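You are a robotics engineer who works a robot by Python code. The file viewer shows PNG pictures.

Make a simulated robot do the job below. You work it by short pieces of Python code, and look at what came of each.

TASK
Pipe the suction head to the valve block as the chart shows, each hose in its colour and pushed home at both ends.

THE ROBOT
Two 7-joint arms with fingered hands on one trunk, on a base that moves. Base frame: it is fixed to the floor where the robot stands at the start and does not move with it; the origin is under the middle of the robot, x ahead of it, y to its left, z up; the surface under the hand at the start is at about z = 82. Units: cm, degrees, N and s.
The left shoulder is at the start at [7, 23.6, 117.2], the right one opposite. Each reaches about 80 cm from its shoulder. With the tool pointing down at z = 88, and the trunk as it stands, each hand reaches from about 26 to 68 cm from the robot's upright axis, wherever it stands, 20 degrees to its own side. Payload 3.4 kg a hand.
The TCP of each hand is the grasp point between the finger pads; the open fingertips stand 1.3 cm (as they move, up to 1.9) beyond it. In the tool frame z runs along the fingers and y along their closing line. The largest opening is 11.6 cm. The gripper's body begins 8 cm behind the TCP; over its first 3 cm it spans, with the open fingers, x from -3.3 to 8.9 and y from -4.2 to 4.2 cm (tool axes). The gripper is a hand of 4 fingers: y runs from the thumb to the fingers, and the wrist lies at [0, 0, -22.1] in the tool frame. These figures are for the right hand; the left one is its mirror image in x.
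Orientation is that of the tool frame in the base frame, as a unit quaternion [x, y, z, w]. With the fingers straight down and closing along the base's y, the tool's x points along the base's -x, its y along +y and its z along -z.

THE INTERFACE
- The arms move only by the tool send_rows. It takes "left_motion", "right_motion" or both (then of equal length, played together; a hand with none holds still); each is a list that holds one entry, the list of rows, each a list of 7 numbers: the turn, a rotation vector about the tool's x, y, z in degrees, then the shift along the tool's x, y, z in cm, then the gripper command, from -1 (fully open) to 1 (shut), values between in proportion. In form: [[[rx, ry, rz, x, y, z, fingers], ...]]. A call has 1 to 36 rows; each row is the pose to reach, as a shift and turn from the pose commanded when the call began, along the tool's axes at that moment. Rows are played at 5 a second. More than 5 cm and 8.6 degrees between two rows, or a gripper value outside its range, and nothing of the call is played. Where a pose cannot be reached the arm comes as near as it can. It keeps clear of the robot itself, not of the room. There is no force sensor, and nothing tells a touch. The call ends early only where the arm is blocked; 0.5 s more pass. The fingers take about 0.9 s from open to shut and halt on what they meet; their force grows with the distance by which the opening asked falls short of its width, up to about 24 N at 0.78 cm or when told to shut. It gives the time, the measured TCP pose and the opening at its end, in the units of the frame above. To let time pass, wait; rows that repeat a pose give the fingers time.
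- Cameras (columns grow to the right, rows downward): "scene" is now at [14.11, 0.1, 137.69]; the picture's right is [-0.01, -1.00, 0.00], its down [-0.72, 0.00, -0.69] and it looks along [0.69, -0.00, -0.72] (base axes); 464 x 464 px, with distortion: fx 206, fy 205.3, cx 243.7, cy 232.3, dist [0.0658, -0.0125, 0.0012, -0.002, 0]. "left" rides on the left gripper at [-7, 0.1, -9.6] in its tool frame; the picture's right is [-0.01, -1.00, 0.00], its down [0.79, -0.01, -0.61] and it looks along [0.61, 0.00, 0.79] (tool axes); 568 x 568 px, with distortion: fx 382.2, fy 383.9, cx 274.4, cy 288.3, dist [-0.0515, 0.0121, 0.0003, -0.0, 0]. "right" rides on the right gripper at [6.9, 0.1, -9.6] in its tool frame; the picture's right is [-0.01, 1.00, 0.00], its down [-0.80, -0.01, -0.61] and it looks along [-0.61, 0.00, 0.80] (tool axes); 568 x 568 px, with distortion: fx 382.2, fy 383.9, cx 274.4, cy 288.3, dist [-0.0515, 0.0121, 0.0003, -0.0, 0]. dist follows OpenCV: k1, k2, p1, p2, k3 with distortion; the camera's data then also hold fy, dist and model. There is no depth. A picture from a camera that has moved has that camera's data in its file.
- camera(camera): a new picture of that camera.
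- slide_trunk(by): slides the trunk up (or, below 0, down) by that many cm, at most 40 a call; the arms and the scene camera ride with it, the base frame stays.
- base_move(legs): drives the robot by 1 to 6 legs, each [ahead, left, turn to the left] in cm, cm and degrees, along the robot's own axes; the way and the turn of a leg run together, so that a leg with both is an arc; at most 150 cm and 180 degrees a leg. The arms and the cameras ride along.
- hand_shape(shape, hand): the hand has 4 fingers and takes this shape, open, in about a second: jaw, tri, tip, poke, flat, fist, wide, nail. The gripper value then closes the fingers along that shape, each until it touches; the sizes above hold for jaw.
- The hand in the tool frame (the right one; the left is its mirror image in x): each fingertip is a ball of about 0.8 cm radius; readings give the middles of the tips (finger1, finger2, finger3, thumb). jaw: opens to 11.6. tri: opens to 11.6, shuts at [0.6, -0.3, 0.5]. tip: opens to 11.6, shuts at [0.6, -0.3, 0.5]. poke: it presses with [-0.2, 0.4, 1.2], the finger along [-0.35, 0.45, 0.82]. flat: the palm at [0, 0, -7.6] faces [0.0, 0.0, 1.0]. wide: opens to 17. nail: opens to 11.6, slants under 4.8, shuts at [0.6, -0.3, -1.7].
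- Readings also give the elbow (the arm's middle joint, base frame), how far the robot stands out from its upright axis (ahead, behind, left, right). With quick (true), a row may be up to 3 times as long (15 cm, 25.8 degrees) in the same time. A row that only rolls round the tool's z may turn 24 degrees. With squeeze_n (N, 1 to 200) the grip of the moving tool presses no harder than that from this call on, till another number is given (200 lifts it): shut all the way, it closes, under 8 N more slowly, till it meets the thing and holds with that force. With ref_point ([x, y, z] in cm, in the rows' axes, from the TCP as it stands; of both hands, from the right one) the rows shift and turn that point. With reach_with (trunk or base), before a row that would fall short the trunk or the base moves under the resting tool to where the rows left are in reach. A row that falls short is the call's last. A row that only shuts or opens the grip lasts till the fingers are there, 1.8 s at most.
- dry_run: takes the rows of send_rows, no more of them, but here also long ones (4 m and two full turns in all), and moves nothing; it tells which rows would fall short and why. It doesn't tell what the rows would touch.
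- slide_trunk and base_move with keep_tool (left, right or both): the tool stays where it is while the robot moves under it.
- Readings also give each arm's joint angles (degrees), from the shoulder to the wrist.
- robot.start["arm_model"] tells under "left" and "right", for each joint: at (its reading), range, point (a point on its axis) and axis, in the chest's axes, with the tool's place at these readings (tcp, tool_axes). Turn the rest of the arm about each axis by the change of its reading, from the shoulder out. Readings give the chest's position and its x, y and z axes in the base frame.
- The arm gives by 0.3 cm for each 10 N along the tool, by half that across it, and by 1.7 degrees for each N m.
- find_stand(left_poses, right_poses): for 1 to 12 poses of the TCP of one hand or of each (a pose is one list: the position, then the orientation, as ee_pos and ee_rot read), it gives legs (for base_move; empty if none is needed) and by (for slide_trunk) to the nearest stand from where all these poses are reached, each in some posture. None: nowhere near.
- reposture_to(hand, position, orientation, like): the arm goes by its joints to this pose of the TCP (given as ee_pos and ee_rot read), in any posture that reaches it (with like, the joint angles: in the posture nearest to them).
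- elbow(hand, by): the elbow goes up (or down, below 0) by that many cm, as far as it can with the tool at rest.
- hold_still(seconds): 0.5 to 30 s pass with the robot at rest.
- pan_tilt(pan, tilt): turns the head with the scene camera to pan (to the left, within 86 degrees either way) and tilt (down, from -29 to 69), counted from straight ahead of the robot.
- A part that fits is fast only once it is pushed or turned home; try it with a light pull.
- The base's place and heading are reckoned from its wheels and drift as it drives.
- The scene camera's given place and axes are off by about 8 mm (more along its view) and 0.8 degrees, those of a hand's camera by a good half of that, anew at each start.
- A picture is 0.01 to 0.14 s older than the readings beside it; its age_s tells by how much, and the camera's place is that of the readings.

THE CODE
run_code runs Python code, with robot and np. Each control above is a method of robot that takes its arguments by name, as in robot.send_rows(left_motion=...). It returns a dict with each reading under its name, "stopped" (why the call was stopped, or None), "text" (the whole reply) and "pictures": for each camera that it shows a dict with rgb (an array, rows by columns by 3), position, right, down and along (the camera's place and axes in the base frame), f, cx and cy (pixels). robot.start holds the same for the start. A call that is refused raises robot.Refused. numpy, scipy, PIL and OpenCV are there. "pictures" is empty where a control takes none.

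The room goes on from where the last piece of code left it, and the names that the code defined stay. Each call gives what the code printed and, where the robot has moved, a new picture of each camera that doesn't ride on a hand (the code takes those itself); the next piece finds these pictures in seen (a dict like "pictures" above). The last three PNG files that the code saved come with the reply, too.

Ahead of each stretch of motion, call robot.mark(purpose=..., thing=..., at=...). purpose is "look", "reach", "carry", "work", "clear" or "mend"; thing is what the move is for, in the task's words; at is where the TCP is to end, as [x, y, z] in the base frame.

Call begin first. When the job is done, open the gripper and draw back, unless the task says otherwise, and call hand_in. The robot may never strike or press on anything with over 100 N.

Request:
begin()

```text
The code runs in /workdir/runs/start0.
time_s: 0.0
left_ee_pos: [37.35, 29.75, 122.39]
left_ee_rot: [-0.001, 1.0, -0.001, 0.0]
left_gripper_width: 11.59
left_shape: jaw
left_fingertips: [[-1.84, 6.61, 0.49], [1.85, 6.56, 0.51], [1.84, -6.62, 0.5], [-1.92, -6.63, 0.48]]
left_joint angles: [-2.2, 134.5, 29.2, 101.3, -40.6, 99.8, -61.1]
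left_elbow: [10.3, 42.17, 137.25]
right_ee_pos: [52.24, -6.03, 126.29]
right_ee_rot: [0.0, 1.0, -0.001, 0.0]
right_gripper_width: 11.57
right_shape: jaw
right_fingertips: [[1.93, 6.57, 0.54], [-1.9, 6.63, 0.51], [-1.92, -6.62, 0.51], [1.9, -6.59, 0.53]]
right_joint angles: [130.7, -4.8, -113.0, 26.7, -48.4, 115.1, 122.5]
right_elbow: [28.17, -18.72, 133.89]
trunk travel left (down, up): [-67.8, 26.2]
robot x, y, heading: [0.06, -0.21, 0.0]
stands out: [57.2, 26.3, 50.0, 29.3]
chest position: [0.28, 0.07, 117.2]
chest axes: [[1.0, 0.0, -0.0024], [0.0, 1.0, -0.0011], [0.0024, 0.0011, 1.0]]
head pan, tilt: [-0.3, 46.1]
at 0 s; pictures: scene
```

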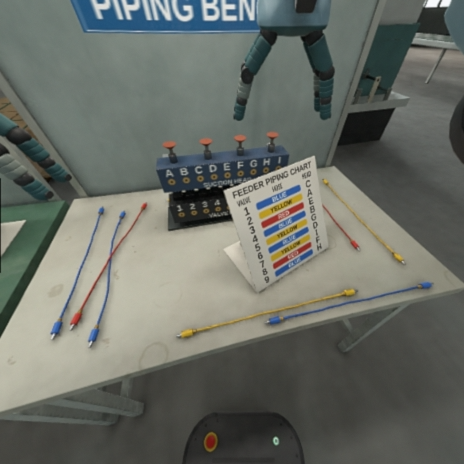

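```python
import cv2, json
from PIL import Image
print(robot.start.keys())
print(robot.start['text'])
print(robot.start['arm_model'])
def save(p,name,scale=2,crop=None):
    im=p['rgb'] if isinstance(p,dict) else p
    if crop: im=im[crop[1]:crop[3],crop[0]:crop[2]]
    im=cv2.resize(np.ascontiguousarray(im),None,fx=scale,fy=scale,interpolation=cv2.INTER_CUBIC)
    Image.fromarray(im).save(name)
s=robot.camera(camera='scene')['pictures']['scene']
print({k:v for k,v in s.items() if k!='rgb'})
save(s,'s.png',5,(140,120,360,310))
l=robot.camera(camera='left')['pictures']['left'];r=robot.camera(camera='right')['pictures']['right']
save(l,'l.png');save(r,'r.png')
print({k:v for k,v in r.items() if k!='rgb'})
```

```text
dict_keys(['stopped', 'text', 'time_s', 'left_ee_pos', 'left_ee_rot', 'left_gripper_width', 'left_shape', 'left_fingertips', 'left_joint angles', 'left_elbow', 'right_ee_pos', 'right_ee_rot', 'right_gripper_width', 'right_shape', 'right_fingertips', 'right_joint angles', 'right_elbow', 'trunk travel left (down, up)', 'robot x, y, heading', 'stands out', 'chest position', 'chest axes', 'head pan, tilt', 'pictures', 'arm_model'])
time_s: 0.0
left_ee_pos: [37.35, 29.75, 122.39]
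left_ee_rot: [-0.001, 1.0, -0.001, 0.0]
left_gripper_width: 11.59
left_shape: jaw
left_fingertips: [[-1.84, 6.61, 0.49], [1.85, 6.56, 0.51], [1.84, -6.62, 0.5], [-1.92, -6.63, 0.48]]
left_joint angles: [-2.2, 134.5, 29.2, 101.3, -40.6, 99.8, -61.1]
left_elbow: [10.3, 42.17, 137.25]
right_ee_pos: [52.24, -6.03, 126.29]
right_ee_rot: [0.0, 1.0, -0.001, 0.0]
right_gripper_width: 11.57
right_shape: jaw
right_fingertips: [[1.93, 6.57, 0.54], [-1.9, 6.63, 0.51], [-1.92, -6.62, 0.51], [1.9, -6.59, 0.53]]
right_joint angles: [130.7, -4.8, -113.0, 26.7, -48.4, 115.1, 122.5]
right_elbow: [28.17, -18.72, 133.89]
trunk travel left (down, up): [-67.8, 26.2]
robot x, y, heading: [0.06, -0.21, 0.0]
stands out: [57.2, 26.3, 50.0, 29.3]
chest position: [0.28, 0.07, 117.2]
chest axes: [[1.0, 0.0, -0.0024], [0.0, 1.0, -0.0011], [0.0024, 0.0011, 1.0]]
head pan, tilt: [-0.3, 46.1]
{'left': {'at': [-2.18, 134.54, 29.23, 101.27, -40.57, 99.77, -61.1], 'range': [[-66.0, 170.0], [-23.0, 147.0], [-147.0, 147.0], [2.0, 144.0], [-164.0, 164.0], [-115.0, 115.0], [-172.0, 172.0]], 'point': [[6.71, 16.79, 0.04], [6.71, 23.48, 0.05], [6.92, 29.32, 5.81], [9.93, 41.97, 20.15], [18.88, 39.16, 23.98], [36.68, 29.35, 27.56], [36.7, 29.36, 22.06]], 'axis': [[0.0, -1.0, -0.0011], [0.9994, 0.0, -0.0356], [-0.0249, -0.712, -0.7018], [0.4659, 0.6128, -0.6383], [-0.8626, 0.4754, -0.1731], [0.4822, 0.876, 0.003], [-0.0044, -0.001, 1.0]], 'slides': [False, False, False, False, False, False, False], 'tcp': [36.78, 29.37, 5.41], 'tool_axes': [[-1.0, -0.0012, -0.0044], [-0.0012, 1.0, 0.001], [0.0044, 0.001, -1.0]]}, 'right': {'at': [130.7, -4.81, -112.98, 26.69, -48.42, 115.08, 122.53], 'range': [[-66.0, 170.0], [-23.0, 147.0], [-147.0, 147.0], [2.0, 144.0], [-164.0, 164.0], [-115.0, 115.0], [-172.0, 172.0]], 'point':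 [[6.71, -17.05, 0.01], [6.71, -23.74, 0.0], [12.9, -23.06, 5.35], [27.9, -18.83, 16.84], [35.76, -16.35, 22.71], [51.49, -6.31, 31.53], [51.51, -6.31, 26.03]], 'axis': [[0.0, -1.0, -0.0011], [0.654, 0.0008, -0.7565], [0.7538, 0.0831, 0.6518], [-0.6268, 0.3884, 0.6755], [0.762, 0.4864, 0.4275], [-0.5376, 0.8432, -0.0011], [0.004, 0.0012, -1.0]], 'slides': [False, False, False, False, False, False, False], 'tcp': [51.58, -6.29, 9.39], 'tool_axes': [[-1.0, 0.0001, -0.004], [0.0001, 1.0, 0.0012], [0.004, 0.0012, -1.0]]}}
{'position': array([1.4110e+01, 1.0000e-01, 1.3769e+02]), 'right': array([-0.0057, -1.    ,  0.0011]), 'down': array([-0.7219,  0.0034, -0.692 ]), 'along': array([ 0.692 , -0.0048, -0.7219]), 'f': 206.0, 'cx': 243.7, 'cy': 232.3, 'fy': 205.3, 'dist': array([ 0.0658, -0.0125,  0.0012, -0.002 ,  0.    ]), 'model': 'radial', 'age_s': 0.045}
{'position': array([ 45.17,  -5.97, 135.82]), 'right': array([ 0.0103,  1.    , -0.0017]), 'down': array([ 0.795 , -0.0072,  0.6066]), 'along': array([ 0.6065, -0.0075, -0.795 ]), 'f': 382.2, 'cx': 274.4, 'cy': 288.3, 'fy': 383.9, 'dist': array([-0.0515,  0.0121,  0.0003, -0.    ,  0.    ]), 'model': 'radial', 'age_s': 0.03}
at 0 s; pictures: s.png, l.png, r.png
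```

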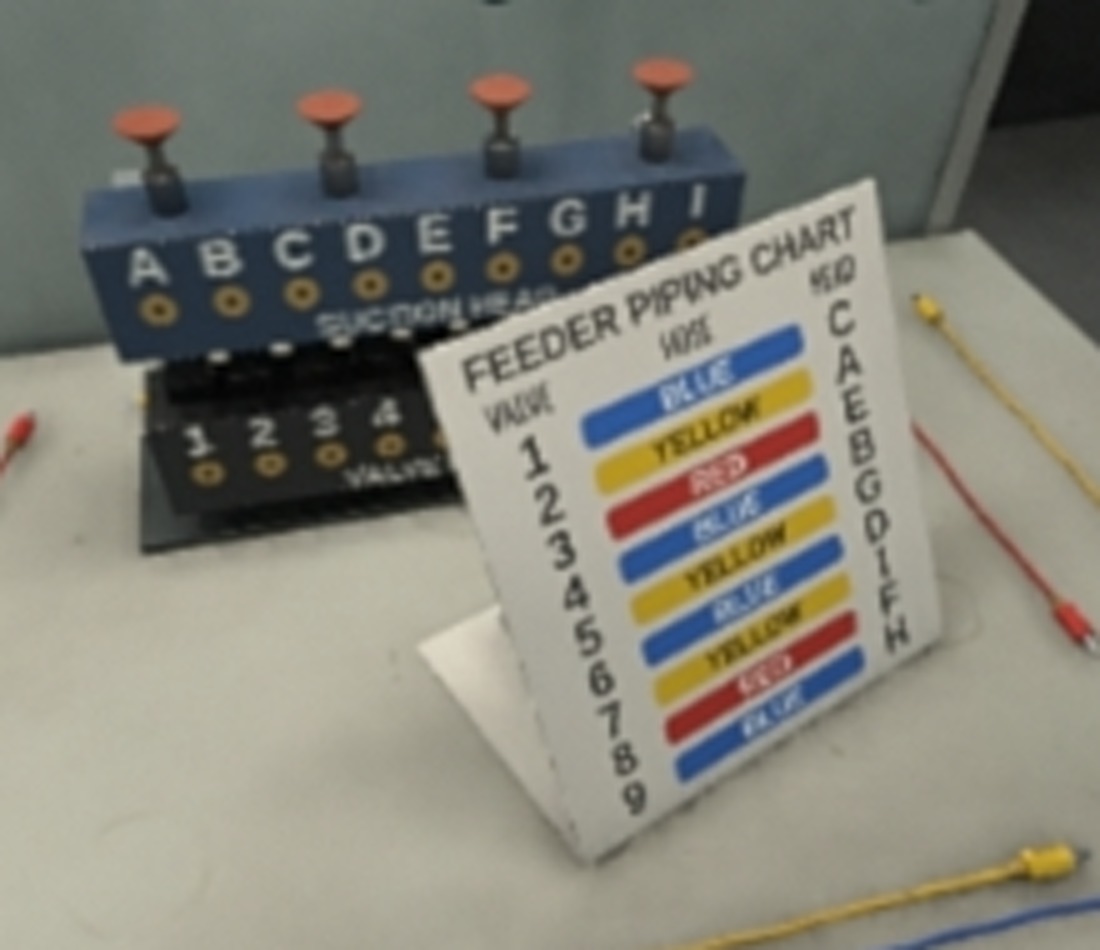

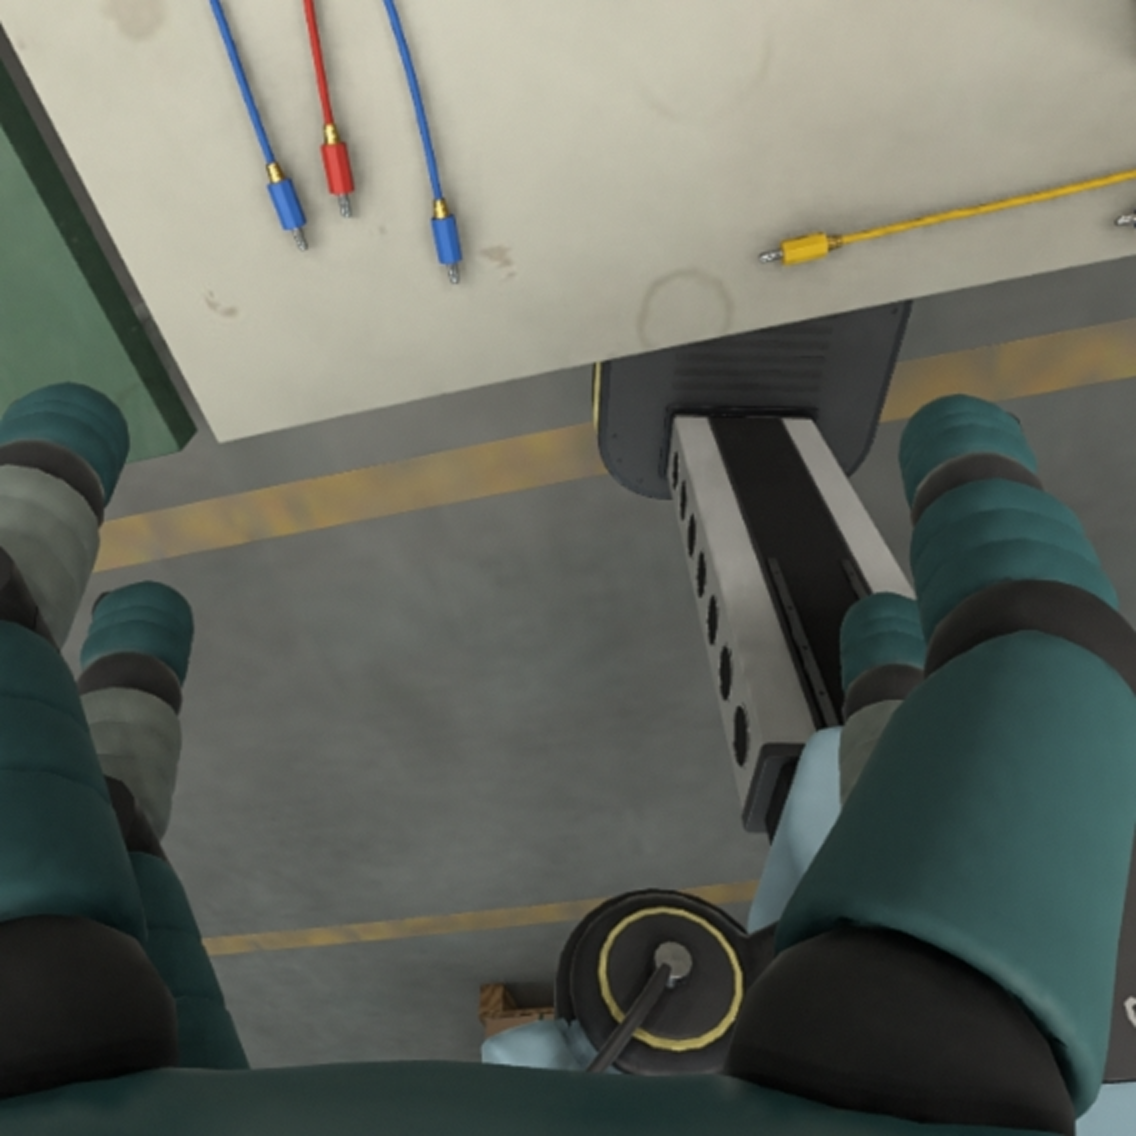

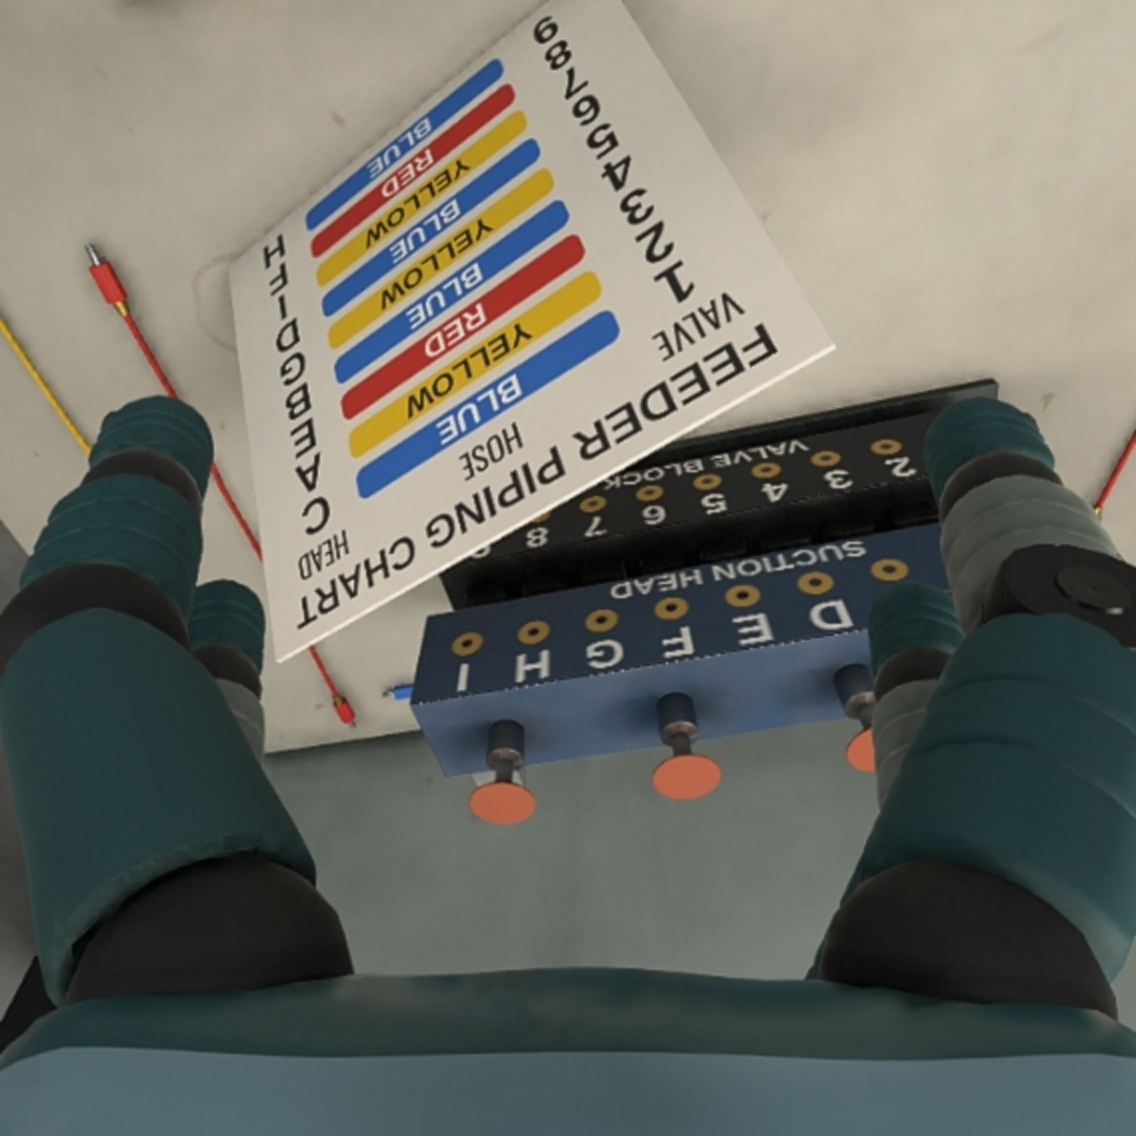

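```python
import time
from scipy.spatial.transform import Rotation as Rot
def K(p): return np.array([[p['f'],0,p['cx']],[0,p['fy'],p['cy']],[0,0,1.]])
def Rc(p): return np.array([p['right'],p['down'],p['along']]).T
def ray(p,uv):
    n=cv2.undistortPointsIter(np.array([[uv]],float),K(p),np.array(p['dist']),None,None,(3,50,1e-9))[0,0]
    d=Rc(p)@np.array([n[0],n[1],1.]); return np.array(p['position'],float),d/np.linalg.norm(d)
def onz(p,uv,z):
    o,d=ray(p,uv); return o+d*(z-o[2])/d[2]
def proj(p,X):
    X=np.atleast_2d(np.array(X,float)); c=(X-p['position'])@Rc(p)
    return cv2.projectPoints(c,np.zeros(3),np.zeros(3),K(p),np.array(p['dist']))[0][:,0]
def tri(obs):
    A=np.zeros((3,3));b=np.zeros(3);rs=[]
    for p,uv in obs:
        o,d=ray(p,uv);M=np.eye(3)-np.outer(d,d);A+=M;b+=M@o;rs.append((o,M))
    X=np.linalg.solve(A,b);return X,[round(float(np.linalg.norm(M@(X-o))),2) for o,M in rs]
np.set_printoptions(precision=2,suppress=True,linewidth=160)
S0,L0,R0=s,l,r
def sc(x,y): return (140+(x+.5)/5-.5,120+(y+.5)/5-.5)
def h2(x,y): return ((x+.5)/2-.5,(y+.5)/2-.5)
for n,a,b in [('C',(301,293),(889,569)),('D',(370,284),(815,583)),('E',(436,275),(742,595)),('F',(502,267),(671,608)),('G',(566,259),(601,620)),('H',(629,251),(533,631)),('2',(269,464),(885,447)),('3',(330,455),(825,458)),('4',(390,445),(765,470)),('chartTL',(418,350),(835,347)),('chartTR',(873,178),(278,660)),('chartBR',(942,640),(230,268)),('base FL',(143,550),(997,380)),('red tip',(1097,655),(88,245)),('cupR',(662,72),(502,803))]:
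    print(n,*tri([(s,sc(*a)),(r,h2(*b))]))
for n,a,b in [('b1',(52,339),(303,249)),('r',(71,329),(347,216)),('b2',(90,347),(455,283)),('y',(177,336),(760,259))]:
    print(n,*tri([(s,a),(l,h2(*b))]))
save(s,'s.png',2.5)
save(s,'s2.png',6,(140,150,220,240))
save(r,'r2.png',6,(120,290,260,400))
```

```text
C [ 70.2   12.75 102.93] [0.55, 0.55]
D [ 70.76   8.6  103.31] [0.47, 0.47]
E [ 71.15   4.54 103.76] [0.44, 0.44]
F [ 71.64   0.58 104.11] [0.31, 0.31]
G [ 72.1   -3.3  104.45] [0.21, 0.21]
H [ 72.48  -7.09 104.82] [0.09, 0.09]
2 [69.78 17.06 89.57] [0.48, 0.48]
3 [70.36 12.85 89.97] [0.41, 0.41]
4 [70.97  8.67 90.43] [0.35, 0.35]
chartTL [ 55.27   4.43 109.27] [0.28, 0.28]
chartTR [ 68.51 -18.91 111.18] [0.53, 0.53]
chartBR [ 59.11 -28.31  83.04] [0.57, 0.57]
base FL [67.58 27.04 83.23] [0.35, 0.35]
red tip [ 57.21 -37.39  83.69] [0.73, 0.73]
cupR [ 73.94  -8.29 114.79] [0.14, 0.14]
b1 [31.79 44.59 83.37] [0.23, 0.23]
r [33.77 41.51 83.59] [0.16, 0.16]
b2 [29.77 35.35 83.16] [0.12, 0.12]
y [31.49 16.24 82.88] [0.05, 0.05]
at 0 s; pictures: s.png, s2.png, r2.png
```

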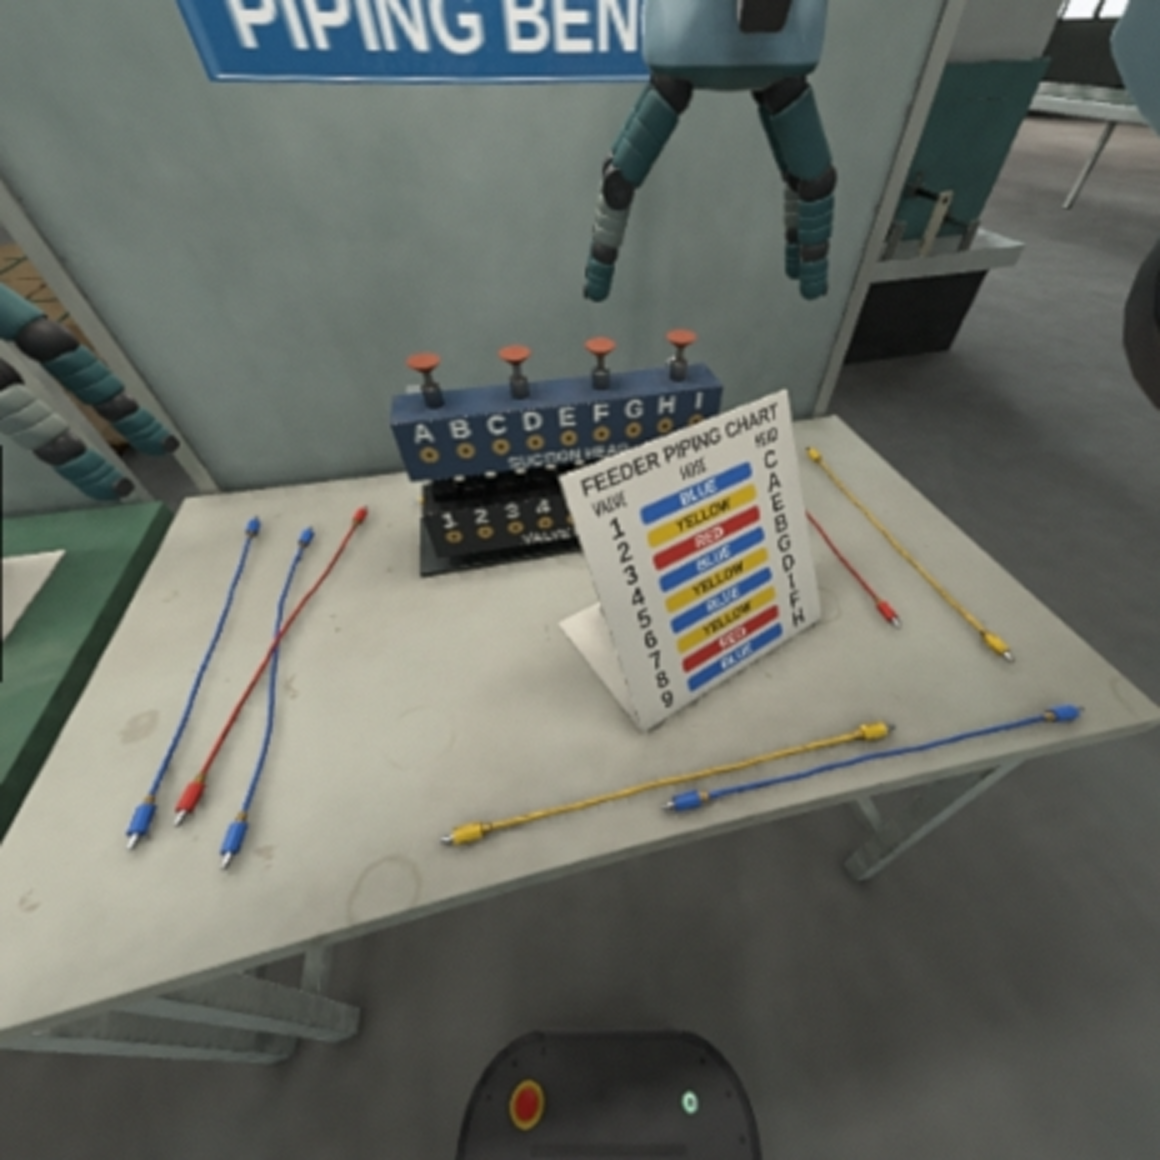

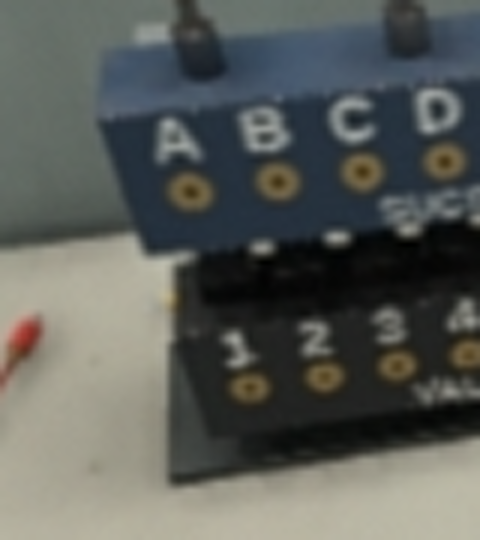

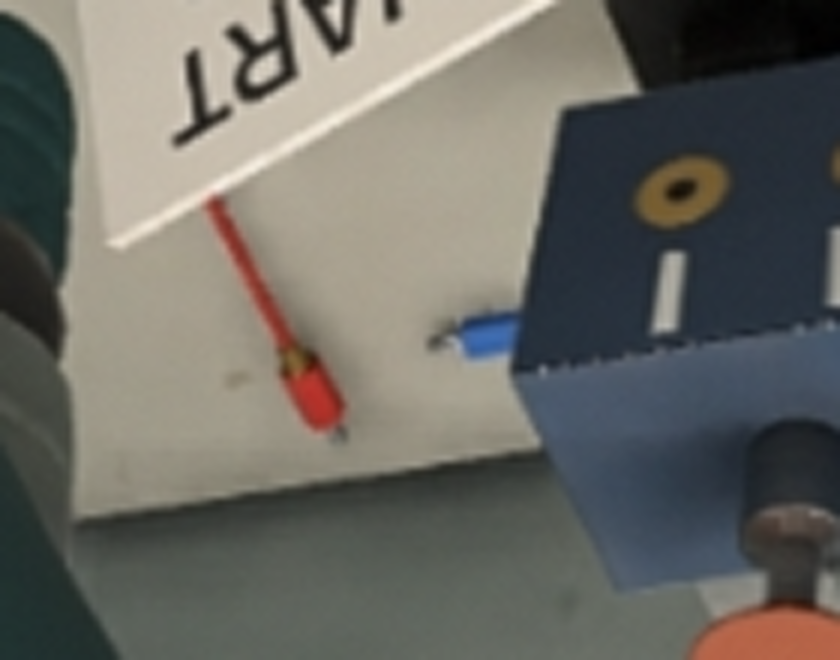

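```python
def s25(x,y): return ((x+.5)/2.5-.5,(y+.5)/2.5-.5)
for n,a in [('table BL',(187,497)),('table BR',(833,414)),('table FR',(1158,718)),('table F',(0,1028)),('table Fm',(580,868)),('chart BL',(647,730)),('chart BR',(821,619)),('foot L',(559,624)),('base FL',(420,576)),('base F',(580,551))]:
    print(n,onz(s,s25(*a),82))
for n,a in [('b1 far',(254,524)),('b1 near',(141,819)),('b2 far',(306,537)),('b2 near',(234,838)),('r1 far',(360,516)),('r1 near',(189,797)),('y1 L',(467,833)),('y1 R',(875,731)),('b3 L',(686,801)),('b3 R',(1066,713)),('r2 near',(887,611)),('y2 near',(996,645)),('y2 far',(814,455)),('y3 bit',(420,499))]:
    print(n,onz(s,s25(*a),82.8))
for n,a in [('red far',(344,711)),('red near',(107,281)),('blue hid',(403,692)),('blue tip',(384,695))]:
    print(n,onz(r,h2(*a),82.8))
for n,a in [('table back',(266,752)),('table back',(420,731)),('chart BR',(230,268)),('chart B',(548,0)),('base FL',(997,380))]:
    print(n,onz(r,h2(*a),82))
for n,a in [('table FL',(218,442)),('table F',(1135,255)),('table L',(0,15))]:
    print(n,onz(l,h2(*a),82))
save(l,'l2.png',8,(120,50,250,150))
save(l,'l3.png',12,(370,100,440,145))
save(r,'r2.png',12,(30,110,90,170))
```

```text
table BL [87.85 71.28 82.  ]
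table BR [117.04 -48.24  82.  ]
table FR [ 45.54 -63.16  82.  ]
table F [19.38 47.49 82.  ]
table Fm [29.17  2.81 82.  ]
chart BL [43.39 -4.46 82.  ]
chart BR [ 60.14 -29.56  82.  ]
foot L [59.34  6.84 82.  ]
base FL [68.79 28.16 82.  ]
base F [74.25  4.45 82.  ]
b1 far [79.83 56.52 82.8 ]
b1 near [34.5  46.02 82.8 ]
b2 far [76.7  47.35 82.8 ]
b2 near [32.41 36.29 82.8 ]
r1 far [81.97 40.85 82.8 ]
r1 near [36.49 42.7  82.8 ]
y1 L [32.2  14.07 82.8 ]
y1 R [ 42.97 -30.32  82.8 ]
b3 L [35.04 -7.99 82.8 ]
b3 R [ 45.55 -52.65  82.8 ]
r2 near [ 60.92 -38.51  82.8 ]
y2 near [ 55.19 -49.98  82.8 ]
y2 far [100.11 -39.4   82.8 ]
y3 bit [86.65 32.31 82.8 ]
red far [102.41 -27.44  82.8 ]
red near [ 59.86 -36.6   82.8 ]
blue hid [ 99.71 -21.08  82.8 ]
blue tip [100.12 -23.03  82.8 ]
table back [109.71 -37.47  82.  ]
table back [106.34 -20.26  82.  ]
chart BR [ 59.44 -28.13  82.  ]
chart B [44.84 -6.13 82.  ]
base FL [67.96 27.39 82.  ]
table FL [18.14 53.53 82.  ]
table F [32.11 -8.22 82.  ]
table L [43.96 59.3  82.  ]
at 0 s; pictures: l2.png, l3.png, r2.png
```

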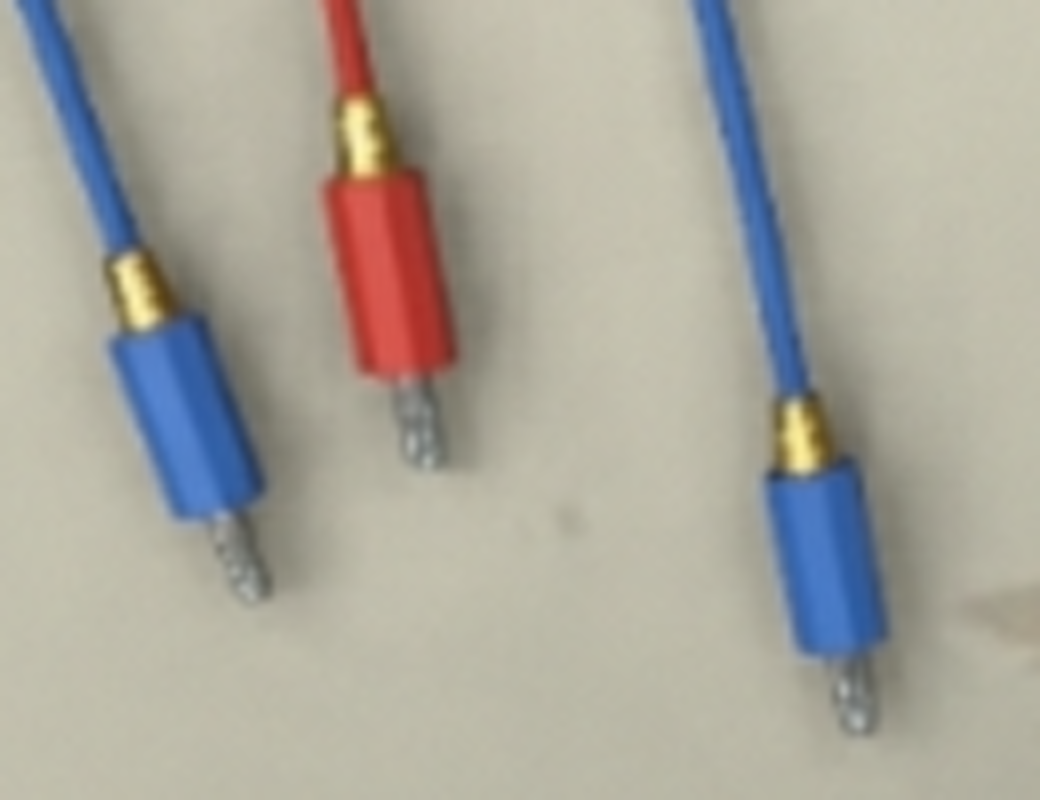

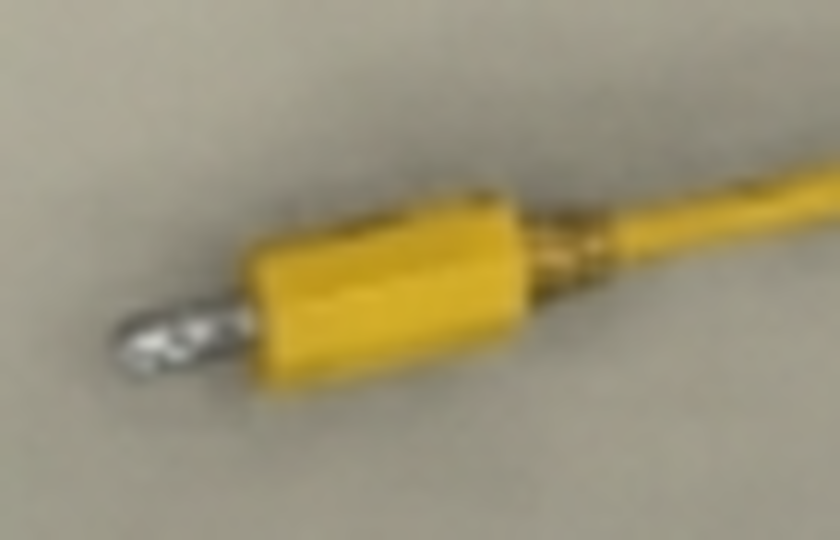

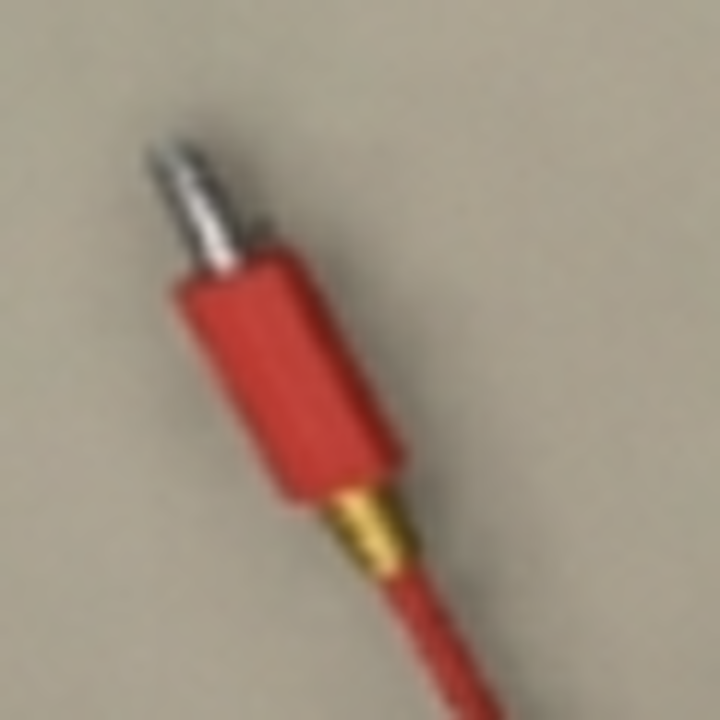

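```python
robot.mark(purpose='reach',thing='blue hose plug',at=[76.7,47.3,83])
o=robot.hand_shape(shape='tip',hand='left')
print(o['text'])
l=robot.camera(camera='left')['pictures']['left'];save(l,'l.png',1.5)
```

```text
time_s: 0.9
left_ee_pos: [37.38, 29.78, 122.41]
left_ee_rot: [-0.001, 1.0, -0.001, 0.0]
left_gripper_width: 11.59
left_shape: tip
left_fingertips: [[-1.84, 6.61, 0.49], [1.85, 6.56, 0.51], [1.84, -6.62, 0.5], [-1.92, -6.63, 0.48]]
left_joint angles: [-2.3, 134.6, 29.2, 101.1, -40.5, 99.8, -61.2]
left_elbow: [10.3, 42.17, 137.25]
right_ee_pos: [52.24, -6.02, 126.27]
right_ee_rot: [0.0, 1.0, -0.001, -0.001]
right_gripper_width: 11.57
right_shape: jaw
right_fingertips: [[1.93, 6.57, 0.54], [-1.9, 6.63, 0.51], [-1.92, -6.62, 0.51], [1.9, -6.59, 0.53]]
right_joint angles: [130.6, -5.0, -113.0, 26.4, -48.5, 115.2, 122.4]
right_elbow: [27.92, -18.39, 133.67]
trunk travel left (down, up): [-67.8, 26.2]
robot x, y, heading: [0.06, -0.21, 0.0]
stands out: [57.2, 26.3, 50.0, 29.2]
chest position: [0.28, 0.07, 117.2]
chest axes: [[1.0, 0.0, -0.0024], [0.0, 1.0, -0.0011], [0.0024, 0.0011, 1.0]]
head pan, tilt: [-0.3, 46.1]
at 1 s; pictures: scene, l.png
```

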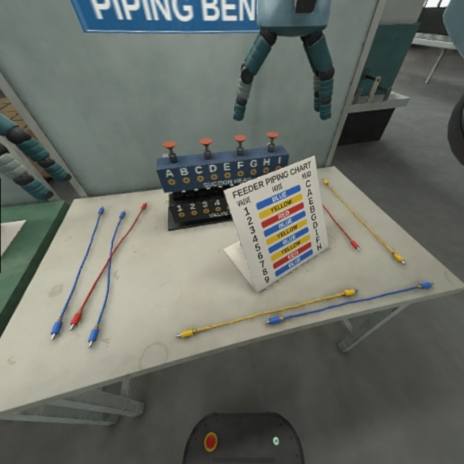

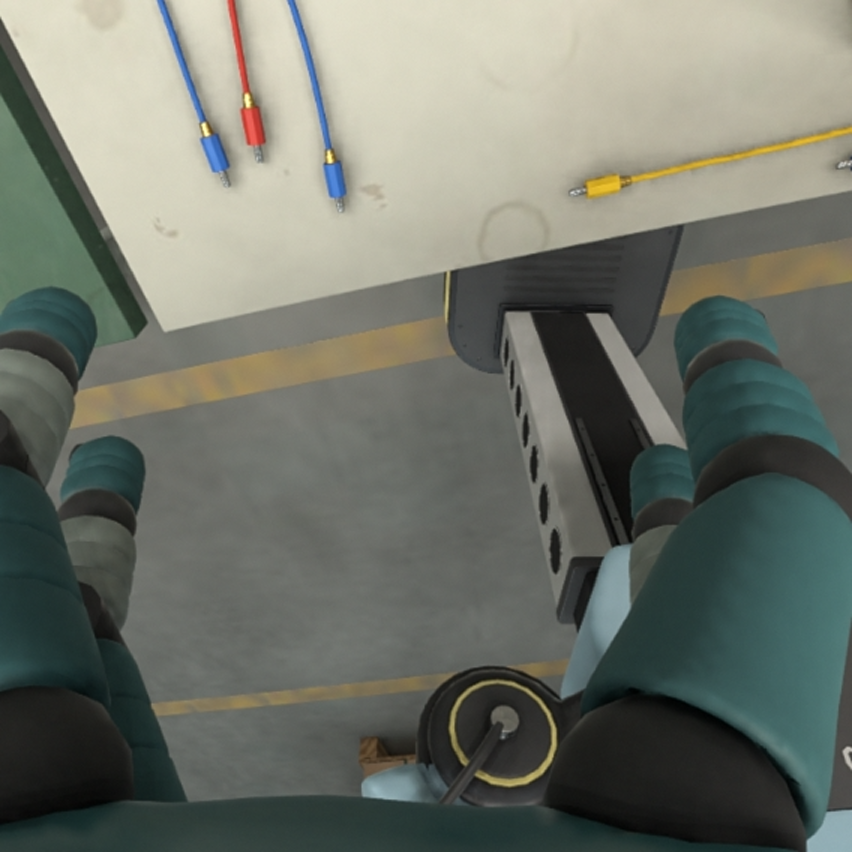

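```python
from scipy.optimize import least_squares
AM=robot.start['arm_model']
def fk(hand,q):
    m=AM[hand];R=np.eye(3);t=np.zeros(3);pts=[];axs=[]
    for i in range(7):
        p=np.array(m['point'][i]);a=np.array(m['axis'][i]);a=a/np.linalg.norm(a)
        pts.append(R@p+t);axs.append(R@a)
        Ri=Rot.from_rotvec(a*np.radians(q[i]-m['at'][i])).as_matrix()
        t=R@(p-Ri@p)+t;R=R@Ri
    return R@np.array(m['tcp'])+t,R@np.array(m['tool_axes']).T,np.array(pts),np.array(axs)
for h in ['left','right']:
    for q in [[0]*7,[0,0,0,90,0,0,0],[0,0,0,90,0,90,0],[0,0,0,90,90,90,0]]:
        p,R,pts,ax=fk(h,q);print(h,q,p,'x',R[:,0],'y',R[:,1],'z',R[:,2],'elbow',pts[3],'wrist',pts[5])
# column footprint
def h15(x,y): return ((x+.5)/1.5-.5,(y+.5)/1.5-.5)
for z in (20,30): print(z,[onz(l,h15(*a),z) for a in [(505,311),(608,312),(502,370),(452,272),(460,355)]])
for z in (75,85,95): print(z,[onz(l,h15(*a),z) for a in [(567,560),(558,615),(607,555)]])
```

```text
left [0, 0, 0, 0, 0, 0, 0] [  6.9   23.55 -79.81] x [0. 1. 0.] y [ 1. -0.  0.] z [ 0.  0. -1.] elbow [  9.64  23.51 -27.29] wrist [  6.84  23.54 -57.66]
left [0, 0, 0, 90, 0, 0, 0] [ 62.16  23.5  -30.04] x [0. 1. 0.] y [-0. -0.  1.] z [ 1. -0.  0.] elbow [  9.64  23.51 -27.29] wrist [ 40.01  23.51 -30.09]
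left [0, 0, 0, 90, 0, 90, 0] [39.95 23.48 -7.94] x [0. 1. 0.] y [-1.  0. -0.] z [-0. -0.  1.] elbow [  9.64  23.51 -27.29] wrist [ 40.01  23.51 -30.09]
left [0, 0, 0, 90, 90, 90, 0] [ 40.01  45.65 -30.05] x [ 0.  0. -1.] y [-1.  0. -0.] z [0. 1. 0.] elbow [  9.64  23.51 -27.29] wrist [ 40.01  23.5  -30.09]
right [0, 0, 0, 0, 0, 0, 0] [  6.93 -23.66 -79.84] x [-0.  1.  0.] y [1. 0. 0.] z [ 0.  0. -1.] elbow [  9.65 -23.71 -27.35] wrist [  6.87 -23.68 -57.7 ]
right [0, 0, 0, 90, 0, 0, 0] [ 62.14 -23.71 -30.07] x [-0.  1.  0.] y [-0. -0.  1.] z [1. 0. 0.] elbow [  9.65 -23.71 -27.35] wrist [ 40.   -23.71 -30.13]
right [0, 0, 0, 90, 0, 90, 0] [ 39.94 -23.73  -7.99] x [0. 1. 0.] y [-1.  0. -0.] z [-0. -0.  1.] elbow [  9.65 -23.71 -27.35] wrist [ 40.   -23.71 -30.13]
right [0, 0, 0, 90, 90, 90, 0] [ 40.   -45.85 -30.16] x [-0. -0.  1.] y [-1. -0. -0.] z [ 0. -1. -0.] elbow [  9.65 -23.71 -27.35] wrist [ 40.   -23.71 -30.13]
20 [array([-9.07,  8.98, 20.  ]), array([ -9.01, -13.17,  20.  ]), array([-23.63,   8.12,  20.  ]), array([-0.57, 20.7 , 20.  ]), array([-19.83,  17.94,  20.  ])]
30 [array([-4.32, 10.82, 30.  ]), array([-4.25, -9.36, 30.  ]), array([-17.58,  10.04,  30.  ]), array([ 3.42, 21.49, 30.  ]), array([-14.11,  18.98,  30.  ])]
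75 [array([-23.69,   5.2 ,  75.  ]), array([-37.7,   4.2,  75. ]), array([-22.57,  -0.73,  75.  ])]
85 [array([-11.79,   9.48,  85.  ]), array([-23.34,   8.66,  85.  ]), array([-10.86,   4.59,  85.  ])]
95 [array([ 0.12, 13.76, 95.  ]), array([-8.98, 13.11, 95.  ]), array([ 0.85,  9.91, 95.  ])]
at 1 s; pictures: none, as the robot has not moved
```

```python
TH=np.radians(12.8)
def Rz(a): return Rot.from_euler('z',a,degrees=True).as_matrix()
def T2B(u,v,z=0): return Rz(np.degrees(TH))@np.array([u,v,z],float)
def B2T(p): return np.array(p)@Rz(np.degrees(TH))
EZ=np.array([0,0,1.])
def gripR(hand,yaw,tilt,roll=0):
    # yaw: stem heading (base frame, deg); tilt>0: wrist and camera on the hose side ; roll about the stem
    d=Rz(yaw)[:,0];t=np.radians(tilt)
    z=np.sin(t)*d-np.cos(t)*EZ;c=-(np.cos(t)*d+np.sin(t)*EZ)
    x=c if hand=='right' else -c
    R=np.array([x,np.cross(z,x),z]).T
    return Rot.from_rotvec(d*np.radians(roll)).as_matrix()@R
def ik(hand,P,R,chest,head,q0,w=0.002):
    Rb=Rz(head);Pl=Rb.T@(np.array(P)-chest);Rl=Rb.T@R
    rg=np.array(AM[hand]['range']);q0=np.clip(q0,rg[:,0]+.5,rg[:,1]-.5)
    def f(q):
        p,Rq,_,_=fk(hand,q)
        return np.r_[p-Pl,30*Rot.from_matrix(Rl.T@Rq).as_rotvec(),w*(q-q0)]
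    o=least_squares(f,q0,bounds=(rg[:,0],rg[:,1]),max_nfev=60)
    pts=fk(hand,o.x)[2]@Rb.T+chest
    return o.x,np.linalg.norm(o.fun[:6]),pts
print([onz(L0,h2(830,730),z) for z in (90,95,100,105)])
print(B2T(onz(s,s25(340,1025),0)),B2T(onz(s,s25(858,872),0)))
chest=T2B(24,-4,117.2)
for q0 in ([30,50,0,70,0,-60,0],[-2,134,29,101,-40,100,119]):
  for n,(u,v,z),yaw in [('r1',(89,21.7,83),-20),('b2',(85.3,29.2,83),-5),('b1',(90.4,37.4,83),0),('s1',(73,5.3,89.5),0),('s4',(70,-7.3,89.5),0),('A',(73,5.3,103),0),('y3',(91,10,83),90),('free',(46,32,83),135)]:
    q,e,pts=ik('left',T2B(u,v,z),gripR('left',yaw+12.8,28),chest,0,np.array(q0,float))
    print(n,q.round(),round(e,2),'elbow',B2T(pts[3]).round(),'wrist',B2T(pts[5]).round())
save(S0,'s2.png',14,(90,230,135,280))
```

```text
[array([-3.64,  5.86, 90.  ]), array([ 2.05,  8.68, 95.  ]), array([  7.73,  11.5 , 100.  ]), array([ 13.42,  14.32, 105.  ])]
[36.26 45.95  0.  ] [ 36.48 -68.62   0.  ]
r1 [ 24.  47. -18.  85.  50. -69. -89.] 0.0 elbow [ 50.  34. 101.] wrist [ 79.  25. 103.]
b2 [  9.  59. -11.  94.  51. -64. -72.] 0.0 elbow [ 46.  39. 103.] wrist [ 75.  30. 103.]
b1 [ 22.  50.  -6.  69.  48. -67. -89.] 0.0 elbow [ 50.  36. 102.] wrist [ 80.  37. 103.]
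s1 [  25.   41.  -37.  128.   26. -102.  -29.] 0.0 elbow [50. 31. 98.] wrist [ 63.   5. 109.]
s4 [  33.   16.  -51.  117.   12. -112.  -24.] 0.0 elbow [53. 19. 96.] wrist [ 60.  -7. 109.]
A [  54.   45.  -41.  129.   52. -115.  -20.] 0.0 elbow [ 57.  31. 107.] wrist [ 63.   5. 123.]
y3 [ 72.  -0. -48.  11.  20. -89.  24.] 1.52 elbow [ 61.   9. 110.] wrist [ 89.   0. 103.]
free [ -57.   49.   28.  143.   45. -115.   81.] 0.0 elbow [ 28.  41. 106.] wrist [ 53.  25. 103.]
r1 [-65. 131.  21.  85. -70.  18. 104.] 0.0 elbow [ 58.  33. 123.] wrist [ 79.  25. 103.]
b2 [ -57.  116.   17.   94. -100.   24.  133.] 0.0 elbow [ 53.  38. 122.] wrist [ 75.  30. 103.]
b1 [  27.   61.  -25.   69. -120.   59.   97.] 0.0 elbow [ 50.  38. 106.] wrist [ 80.  37. 103.]
s1 [ -66.  123.   52.  125. -114.   62.  172.] 4.59 elbow [ 56.  35. 123.] wrist [ 66.   8. 111.]
s4 [-66. 147.  56. 111. -96.  59. 172.] 9.47 elbow [ 61.  25. 126.] wrist [ 67.  -2. 113.]
A [-21. 147.  28. 128. -80.  48. 172.] 1.11 elbow [ 50.  28. 138.] wrist [ 63.   6. 123.]
y3 [-66. 147.  16.  65. -34.  47. 172.] 22.25 elbow [ 61.  26. 124.] wrist [ 86.  23. 108.]
free [-40. 147. -25. 143.  86. -33. 116.] 0.0 elbow [ 55.  29. 133.] wrist [ 53.  25. 103.]
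at 1 s; pictures: s2.png
```

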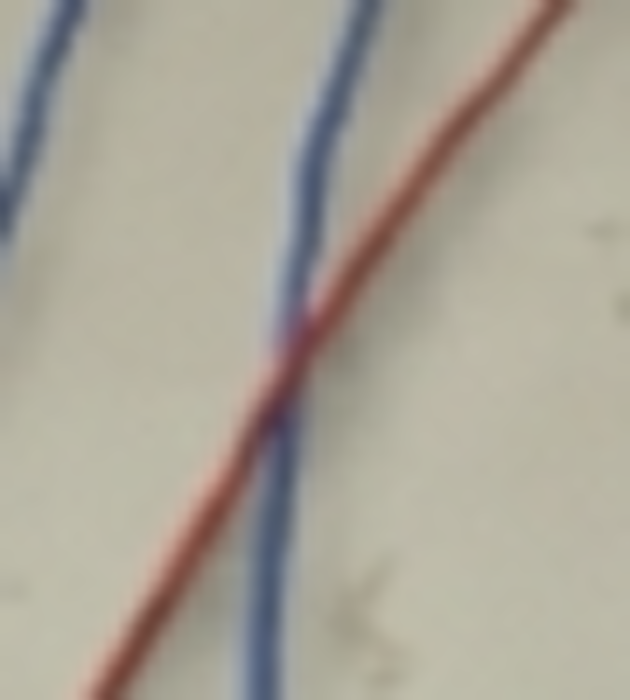

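```python
ST={}
def upd(o):
    global ST
    for k,v in o.items():
        if k not in('pictures','text'): ST[k]=v
    if o.get('stopped'): print('STOPPED',o['stopped'])
    return o
upd(o)
def pose(h): return np.array(ST[h+'_ee_pos'],float),Rot.from_quat(ST[h+'_ee_rot']).as_matrix()
def quat(R): return Rot.from_matrix(R).as_quat().tolist()
def brief(h):
    P,R=pose(h);print(h,'T',B2T(P),'q',np.array(ST[h+'_joint angles']).round(),'w',ST[h+'_gripper_width'],'elbowT',B2T(ST[h+'_elbow']).round(),'chest',ST['chest position'],'base',ST['robot x, y, heading'],'t',ST['time_s'])
PICS=[]
def cam(c):
    o=robot.camera(camera=c);upd(o);p=o['pictures'][c]
    p['st']=dict(ST);p['cam']=c;PICS.append(p);return p
R0['cam']='right'
robot.mark(purpose='reach',thing='red hose plug',at=[82,41,83])
upd(robot.slide_trunk(by=11))
S1=cam('scene');R1=cam('right');L1=cam('left')
D=T2B(24,-4);print(D)
Rg=gripR('left',-20+12.8,28)
Ph=T2B(89,21.7,83)-Rg[:,2]*16
q,e,pts=ik('left',Ph-D,Rg,np.array(ST['chest position']),0,np.array([20,50,-10,80,40,-60,-70.]))
print(Ph-D,q,e,pts[3])
o=upd(robot.reposture_to(hand='left',position=(Ph-D).tolist(),orientation=quat(Rg),like=q.tolist()))
brief('left')
L2=cam('left');save(L2,'l.png',1.5)
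```

```text
[24.29  1.42  0.  ]
[50.24 40.4  97.13] [ -0.01  60.24  -1.84 106.43  56.9  -68.91 -81.44] 0.0007954005137881194 [ 10.02  47.25 114.58]
left T [58.05 28.32 97.04] q [ -0.  61.  -2. 107.  57. -68. -80.] w 11.59 elbowT [ 20.  44. 115.] chest [0.38, 0.23, 128.16] base [0.06, -0.21, 0.0] t 6.9
at 7 s; pictures: scene, l.png
```

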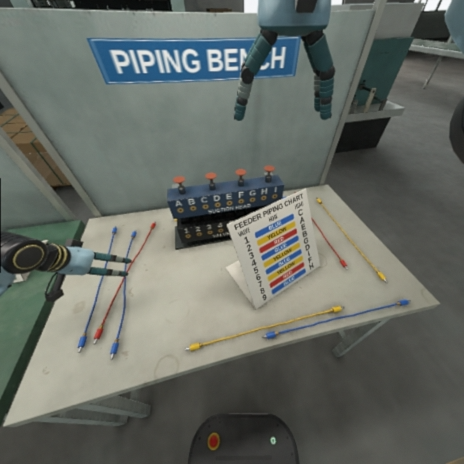

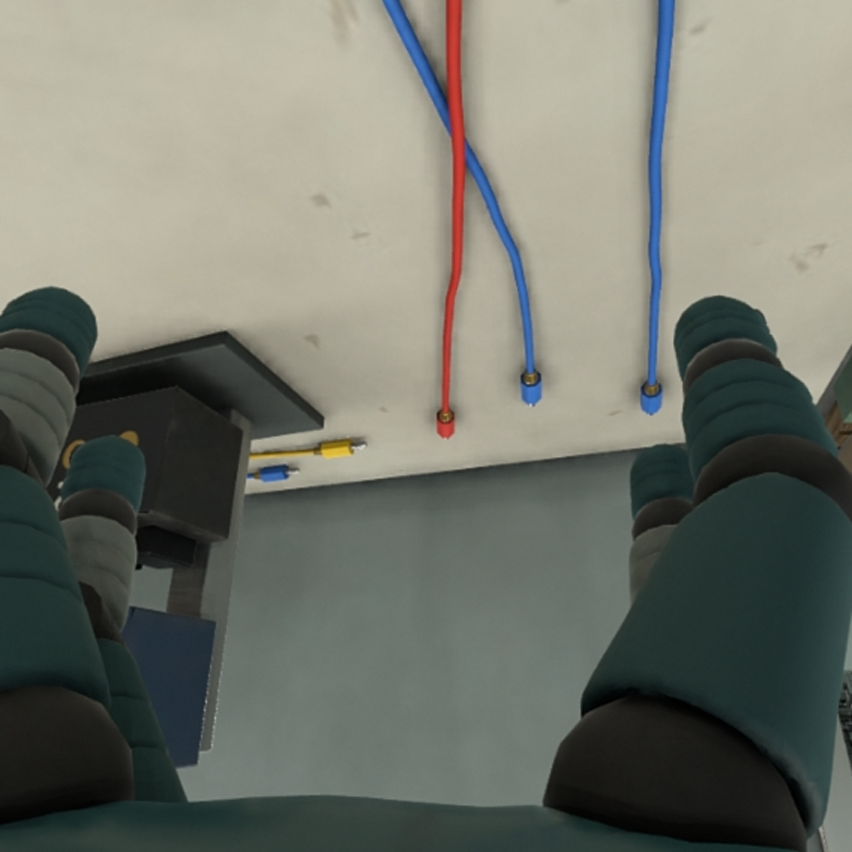

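```python
for n,a,z in [('r1',(446,425),82.75),('b2',(531,389),82.75),('b1',(652,400),82.75),('y3',(337,448),82.75),('b4',(274,473),82.75),('plateFL',(225,331),82),('plateBL',(324,428),82),('back',(248,495),82),('back',(680,443),82)]:
    print(n,B2T(onz(L2,h15(*a),z)))
from scipy.interpolate import PchipInterpolator, CubicSpline
CMD={};G={'left':-1.,'right':-1.}
def sync(h): CMD[h]=pose(h)
def gv(w): return float(np.clip(1-2*w/11.6,-1,1))
def path(h,vias,v=3.5,w=7.,n=None,g=None,gspan=(0,1),start=None):
    # vias: list of (P,R); smooth path, returns list of (P,R,g)
    P0,R0_=start or CMD[h];Ps=[P0]+[np.array(x[0],float) for x in vias];Rs=[R0_]+[x[1] for x in vias]
    rv=[np.zeros(3)]
    cost=[0]
    for i in range(1,len(Ps)):
        a=np.degrees(Rot.from_matrix(Rs[i-1].T@Rs[i]).magnitude())
        cost.append(cost[-1]+max(np.linalg.norm(Ps[i]-Ps[i-1])/v,a/w,1e-3))
    cost=np.array(cost)
    fP=PchipInterpolator(cost,np.array(Ps))
    qs=[Rot.from_matrix(x).as_quat() for x in Rs]
    for i in range(1,len(qs)):
        if qs[i]@qs[i-1]<0: qs[i]=-qs[i]
    fQ=PchipInterpolator(cost,np.array(qs))
    ss=np.linspace(0,cost[-1],400);PP=fP(ss);RR=Rot.from_quat(fQ(ss))
    dl=np.maximum(np.linalg.norm(np.diff(PP,axis=0),axis=1)/v,np.degrees((RR[:-1].inv()*RR[1:]).magnitude())/w)+1e-9
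    L=np.r_[0,np.cumsum(dl)]
    if n is None: n=max(1,int(np.ceil(L[-1]+(2 if L[-1]>1 else L[-1]*1.5))))
    sp=np.ones(n)
    if n>=5: sp[0]=sp[-1]=.33;sp[1]=sp[-2]=.72
    elif n>=3: sp[0]=sp[-1]=.55
    tau=np.cumsum(sp)/sp.sum()
    out=[];g0=G[h]
    for i,t in enumerate(tau):
        s_=np.interp(t*L[-1],L,ss)
        f=np.clip(((i+1)/n-gspan[0])/max(gspan[1]-gspan[0],1e-6),0,1)
        out.append((fP(s_),Rot.from_quat(fQ(s_)).as_matrix(),g0 if g is None else g0+(g-g0)*f))
    return out
def rows(h,pl,start=None):
    P0,R0_=start or CMD[h]
    return [[*np.degrees(Rot.from_matrix(R0_.T@R).as_rotvec()).round(4).tolist(),*(R0_.T@(P-P0)).round(4).tolist(),float(np.clip(g,-1,1))] for P,R,g in pl]
def play(pls,**kw):
    n=max(len(p) for p in pls.values())
    pls={h:p+[p[-1]]*(n-len(p)) for h,p in pls.items()}
    k=int(np.ceil(n/36));cut=[round(i*n/k) for i in range(k+1)]
    for a,b in zip(cut[:-1],cut[1:]):
        o=upd(robot.send_rows(**{h+'_motion':[rows(h,p[a:b])] for h,p in pls.items()},**kw))
        bad=False
        for h,p in pls.items():
            CMD[h]=(p[b-1][0],p[b-1][1]);G[h]=p[b-1][2]
            P,R=pose(h);e=np.linalg.norm(P-CMD[h][0]);ea=np.degrees(Rot.from_matrix(R.T@CMD[h][1]).magnitude())
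            if o['stopped'] or e>1 or ea>3: print('OFF',h,P-CMD[h][0],ea);bad=True
        if bad:
            print(o['text'])
            if o['stopped']:
                for h in pls: sync(h)
            return o
    return o
def go(h,vias,sq=None,**kw):
    return play({h:path(h,vias,**kw)},**({'squeeze_n':sq} if sq else {}))
def dry(h,pl):
    if len(pl)>36: pl=[pl[i] for i in np.linspace(0,len(pl)-1,36).round().astype(int)]
    o=robot.dry_run(**{h+'_motion':[rows(h,pl)]});return o['text']
o=upd(robot.base_move(legs=[[24.3,1.4,0]]))
brief('left');sync('left');sync('right')
S3=cam('scene');R3=cam('right');L3=cam('left')
P,R=CMD['left']
o=go('left',[(P+R[:,2]*5,R)],g=gv(3.5),n=5)
print(o['text'])
L4=cam('left');save(L4,'l.png',1.5);save(R3,'r.png',1.5);save(cam('scene'),'s.png',2)
```

```text
r1 [88.09 20.56 82.75]
b2 [84.37 27.94 82.75]
b1 [89.01 36.16 82.75]
y3 [89.42 10.2  82.75]
b4 [93.01  1.56 82.75]
plateFL [71.95 11.09 82.  ]
plateBL [86.76 10.26 82.  ]
back [99.91 -6.26 82.  ]
back [100.27  38.96  82.  ]
left T [82.03 24.22 97.13] q [ -0.  61.  -2. 107.  57. -68. -80.] w 11.59 elbowT [ 44.  40. 115.] chest [24.62, 1.5, 128.16] base [24.25, 1.52, -0.1] t 9.7
time_s: 11.4
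left_ee_pos: [77.0, 41.43, 92.79]
left_ee_rot: [0.968, -0.061, 0.241, 0.015]
left_gripper_width: 3.51
left_shape: tip
left_fingertips: [[-1.93, 2.73, 0.52], [1.89, 2.59, 0.56], [1.97, -2.59, 0.47], [-1.78, -2.38, 0.46]]
left_joint angles: [7.0, 55.3, -10.8, 98.4, 52.5, -64.9, -83.6]
left_elbow: [36.36, 46.92, 112.87]
right_ee_pos: [76.59, -4.71, 137.29]
right_ee_rot: [0.0, 1.0, -0.001, -0.001]
right_gripper_width: 11.57
right_shape: jaw
right_fingertips: [[1.93, 6.57, 0.54], [-1.9, 6.63, 0.51], [-1.92, -6.62, 0.51], [1.9, -6.59, 0.53]]
right_joint angles: [130.8, -4.9, -113.5, 26.6, -48.0, 115.1, 122.4]
right_elbow: [52.57, -17.29, 144.81]
left joints allow a turn about the tool's z of: [100.0, -310.0]
trunk travel left (down, up): [-78.9, 15.1]
robot x, y, heading: [24.25, 1.52, -0.1]
stands out: [57.2, 26.3, 53.1, 29.2]
chest position: [24.76, 1.52, 128.22]
chest axes: [[1.0, 0.0001, -0.0026], [-0.0001, 1.0, -0.0015], [0.0026, 0.0015, 1.0]]
head pan, tilt: [-0.3, 46.1]
at 11 s; pictures: scene, l.png, r.png, s.png
```

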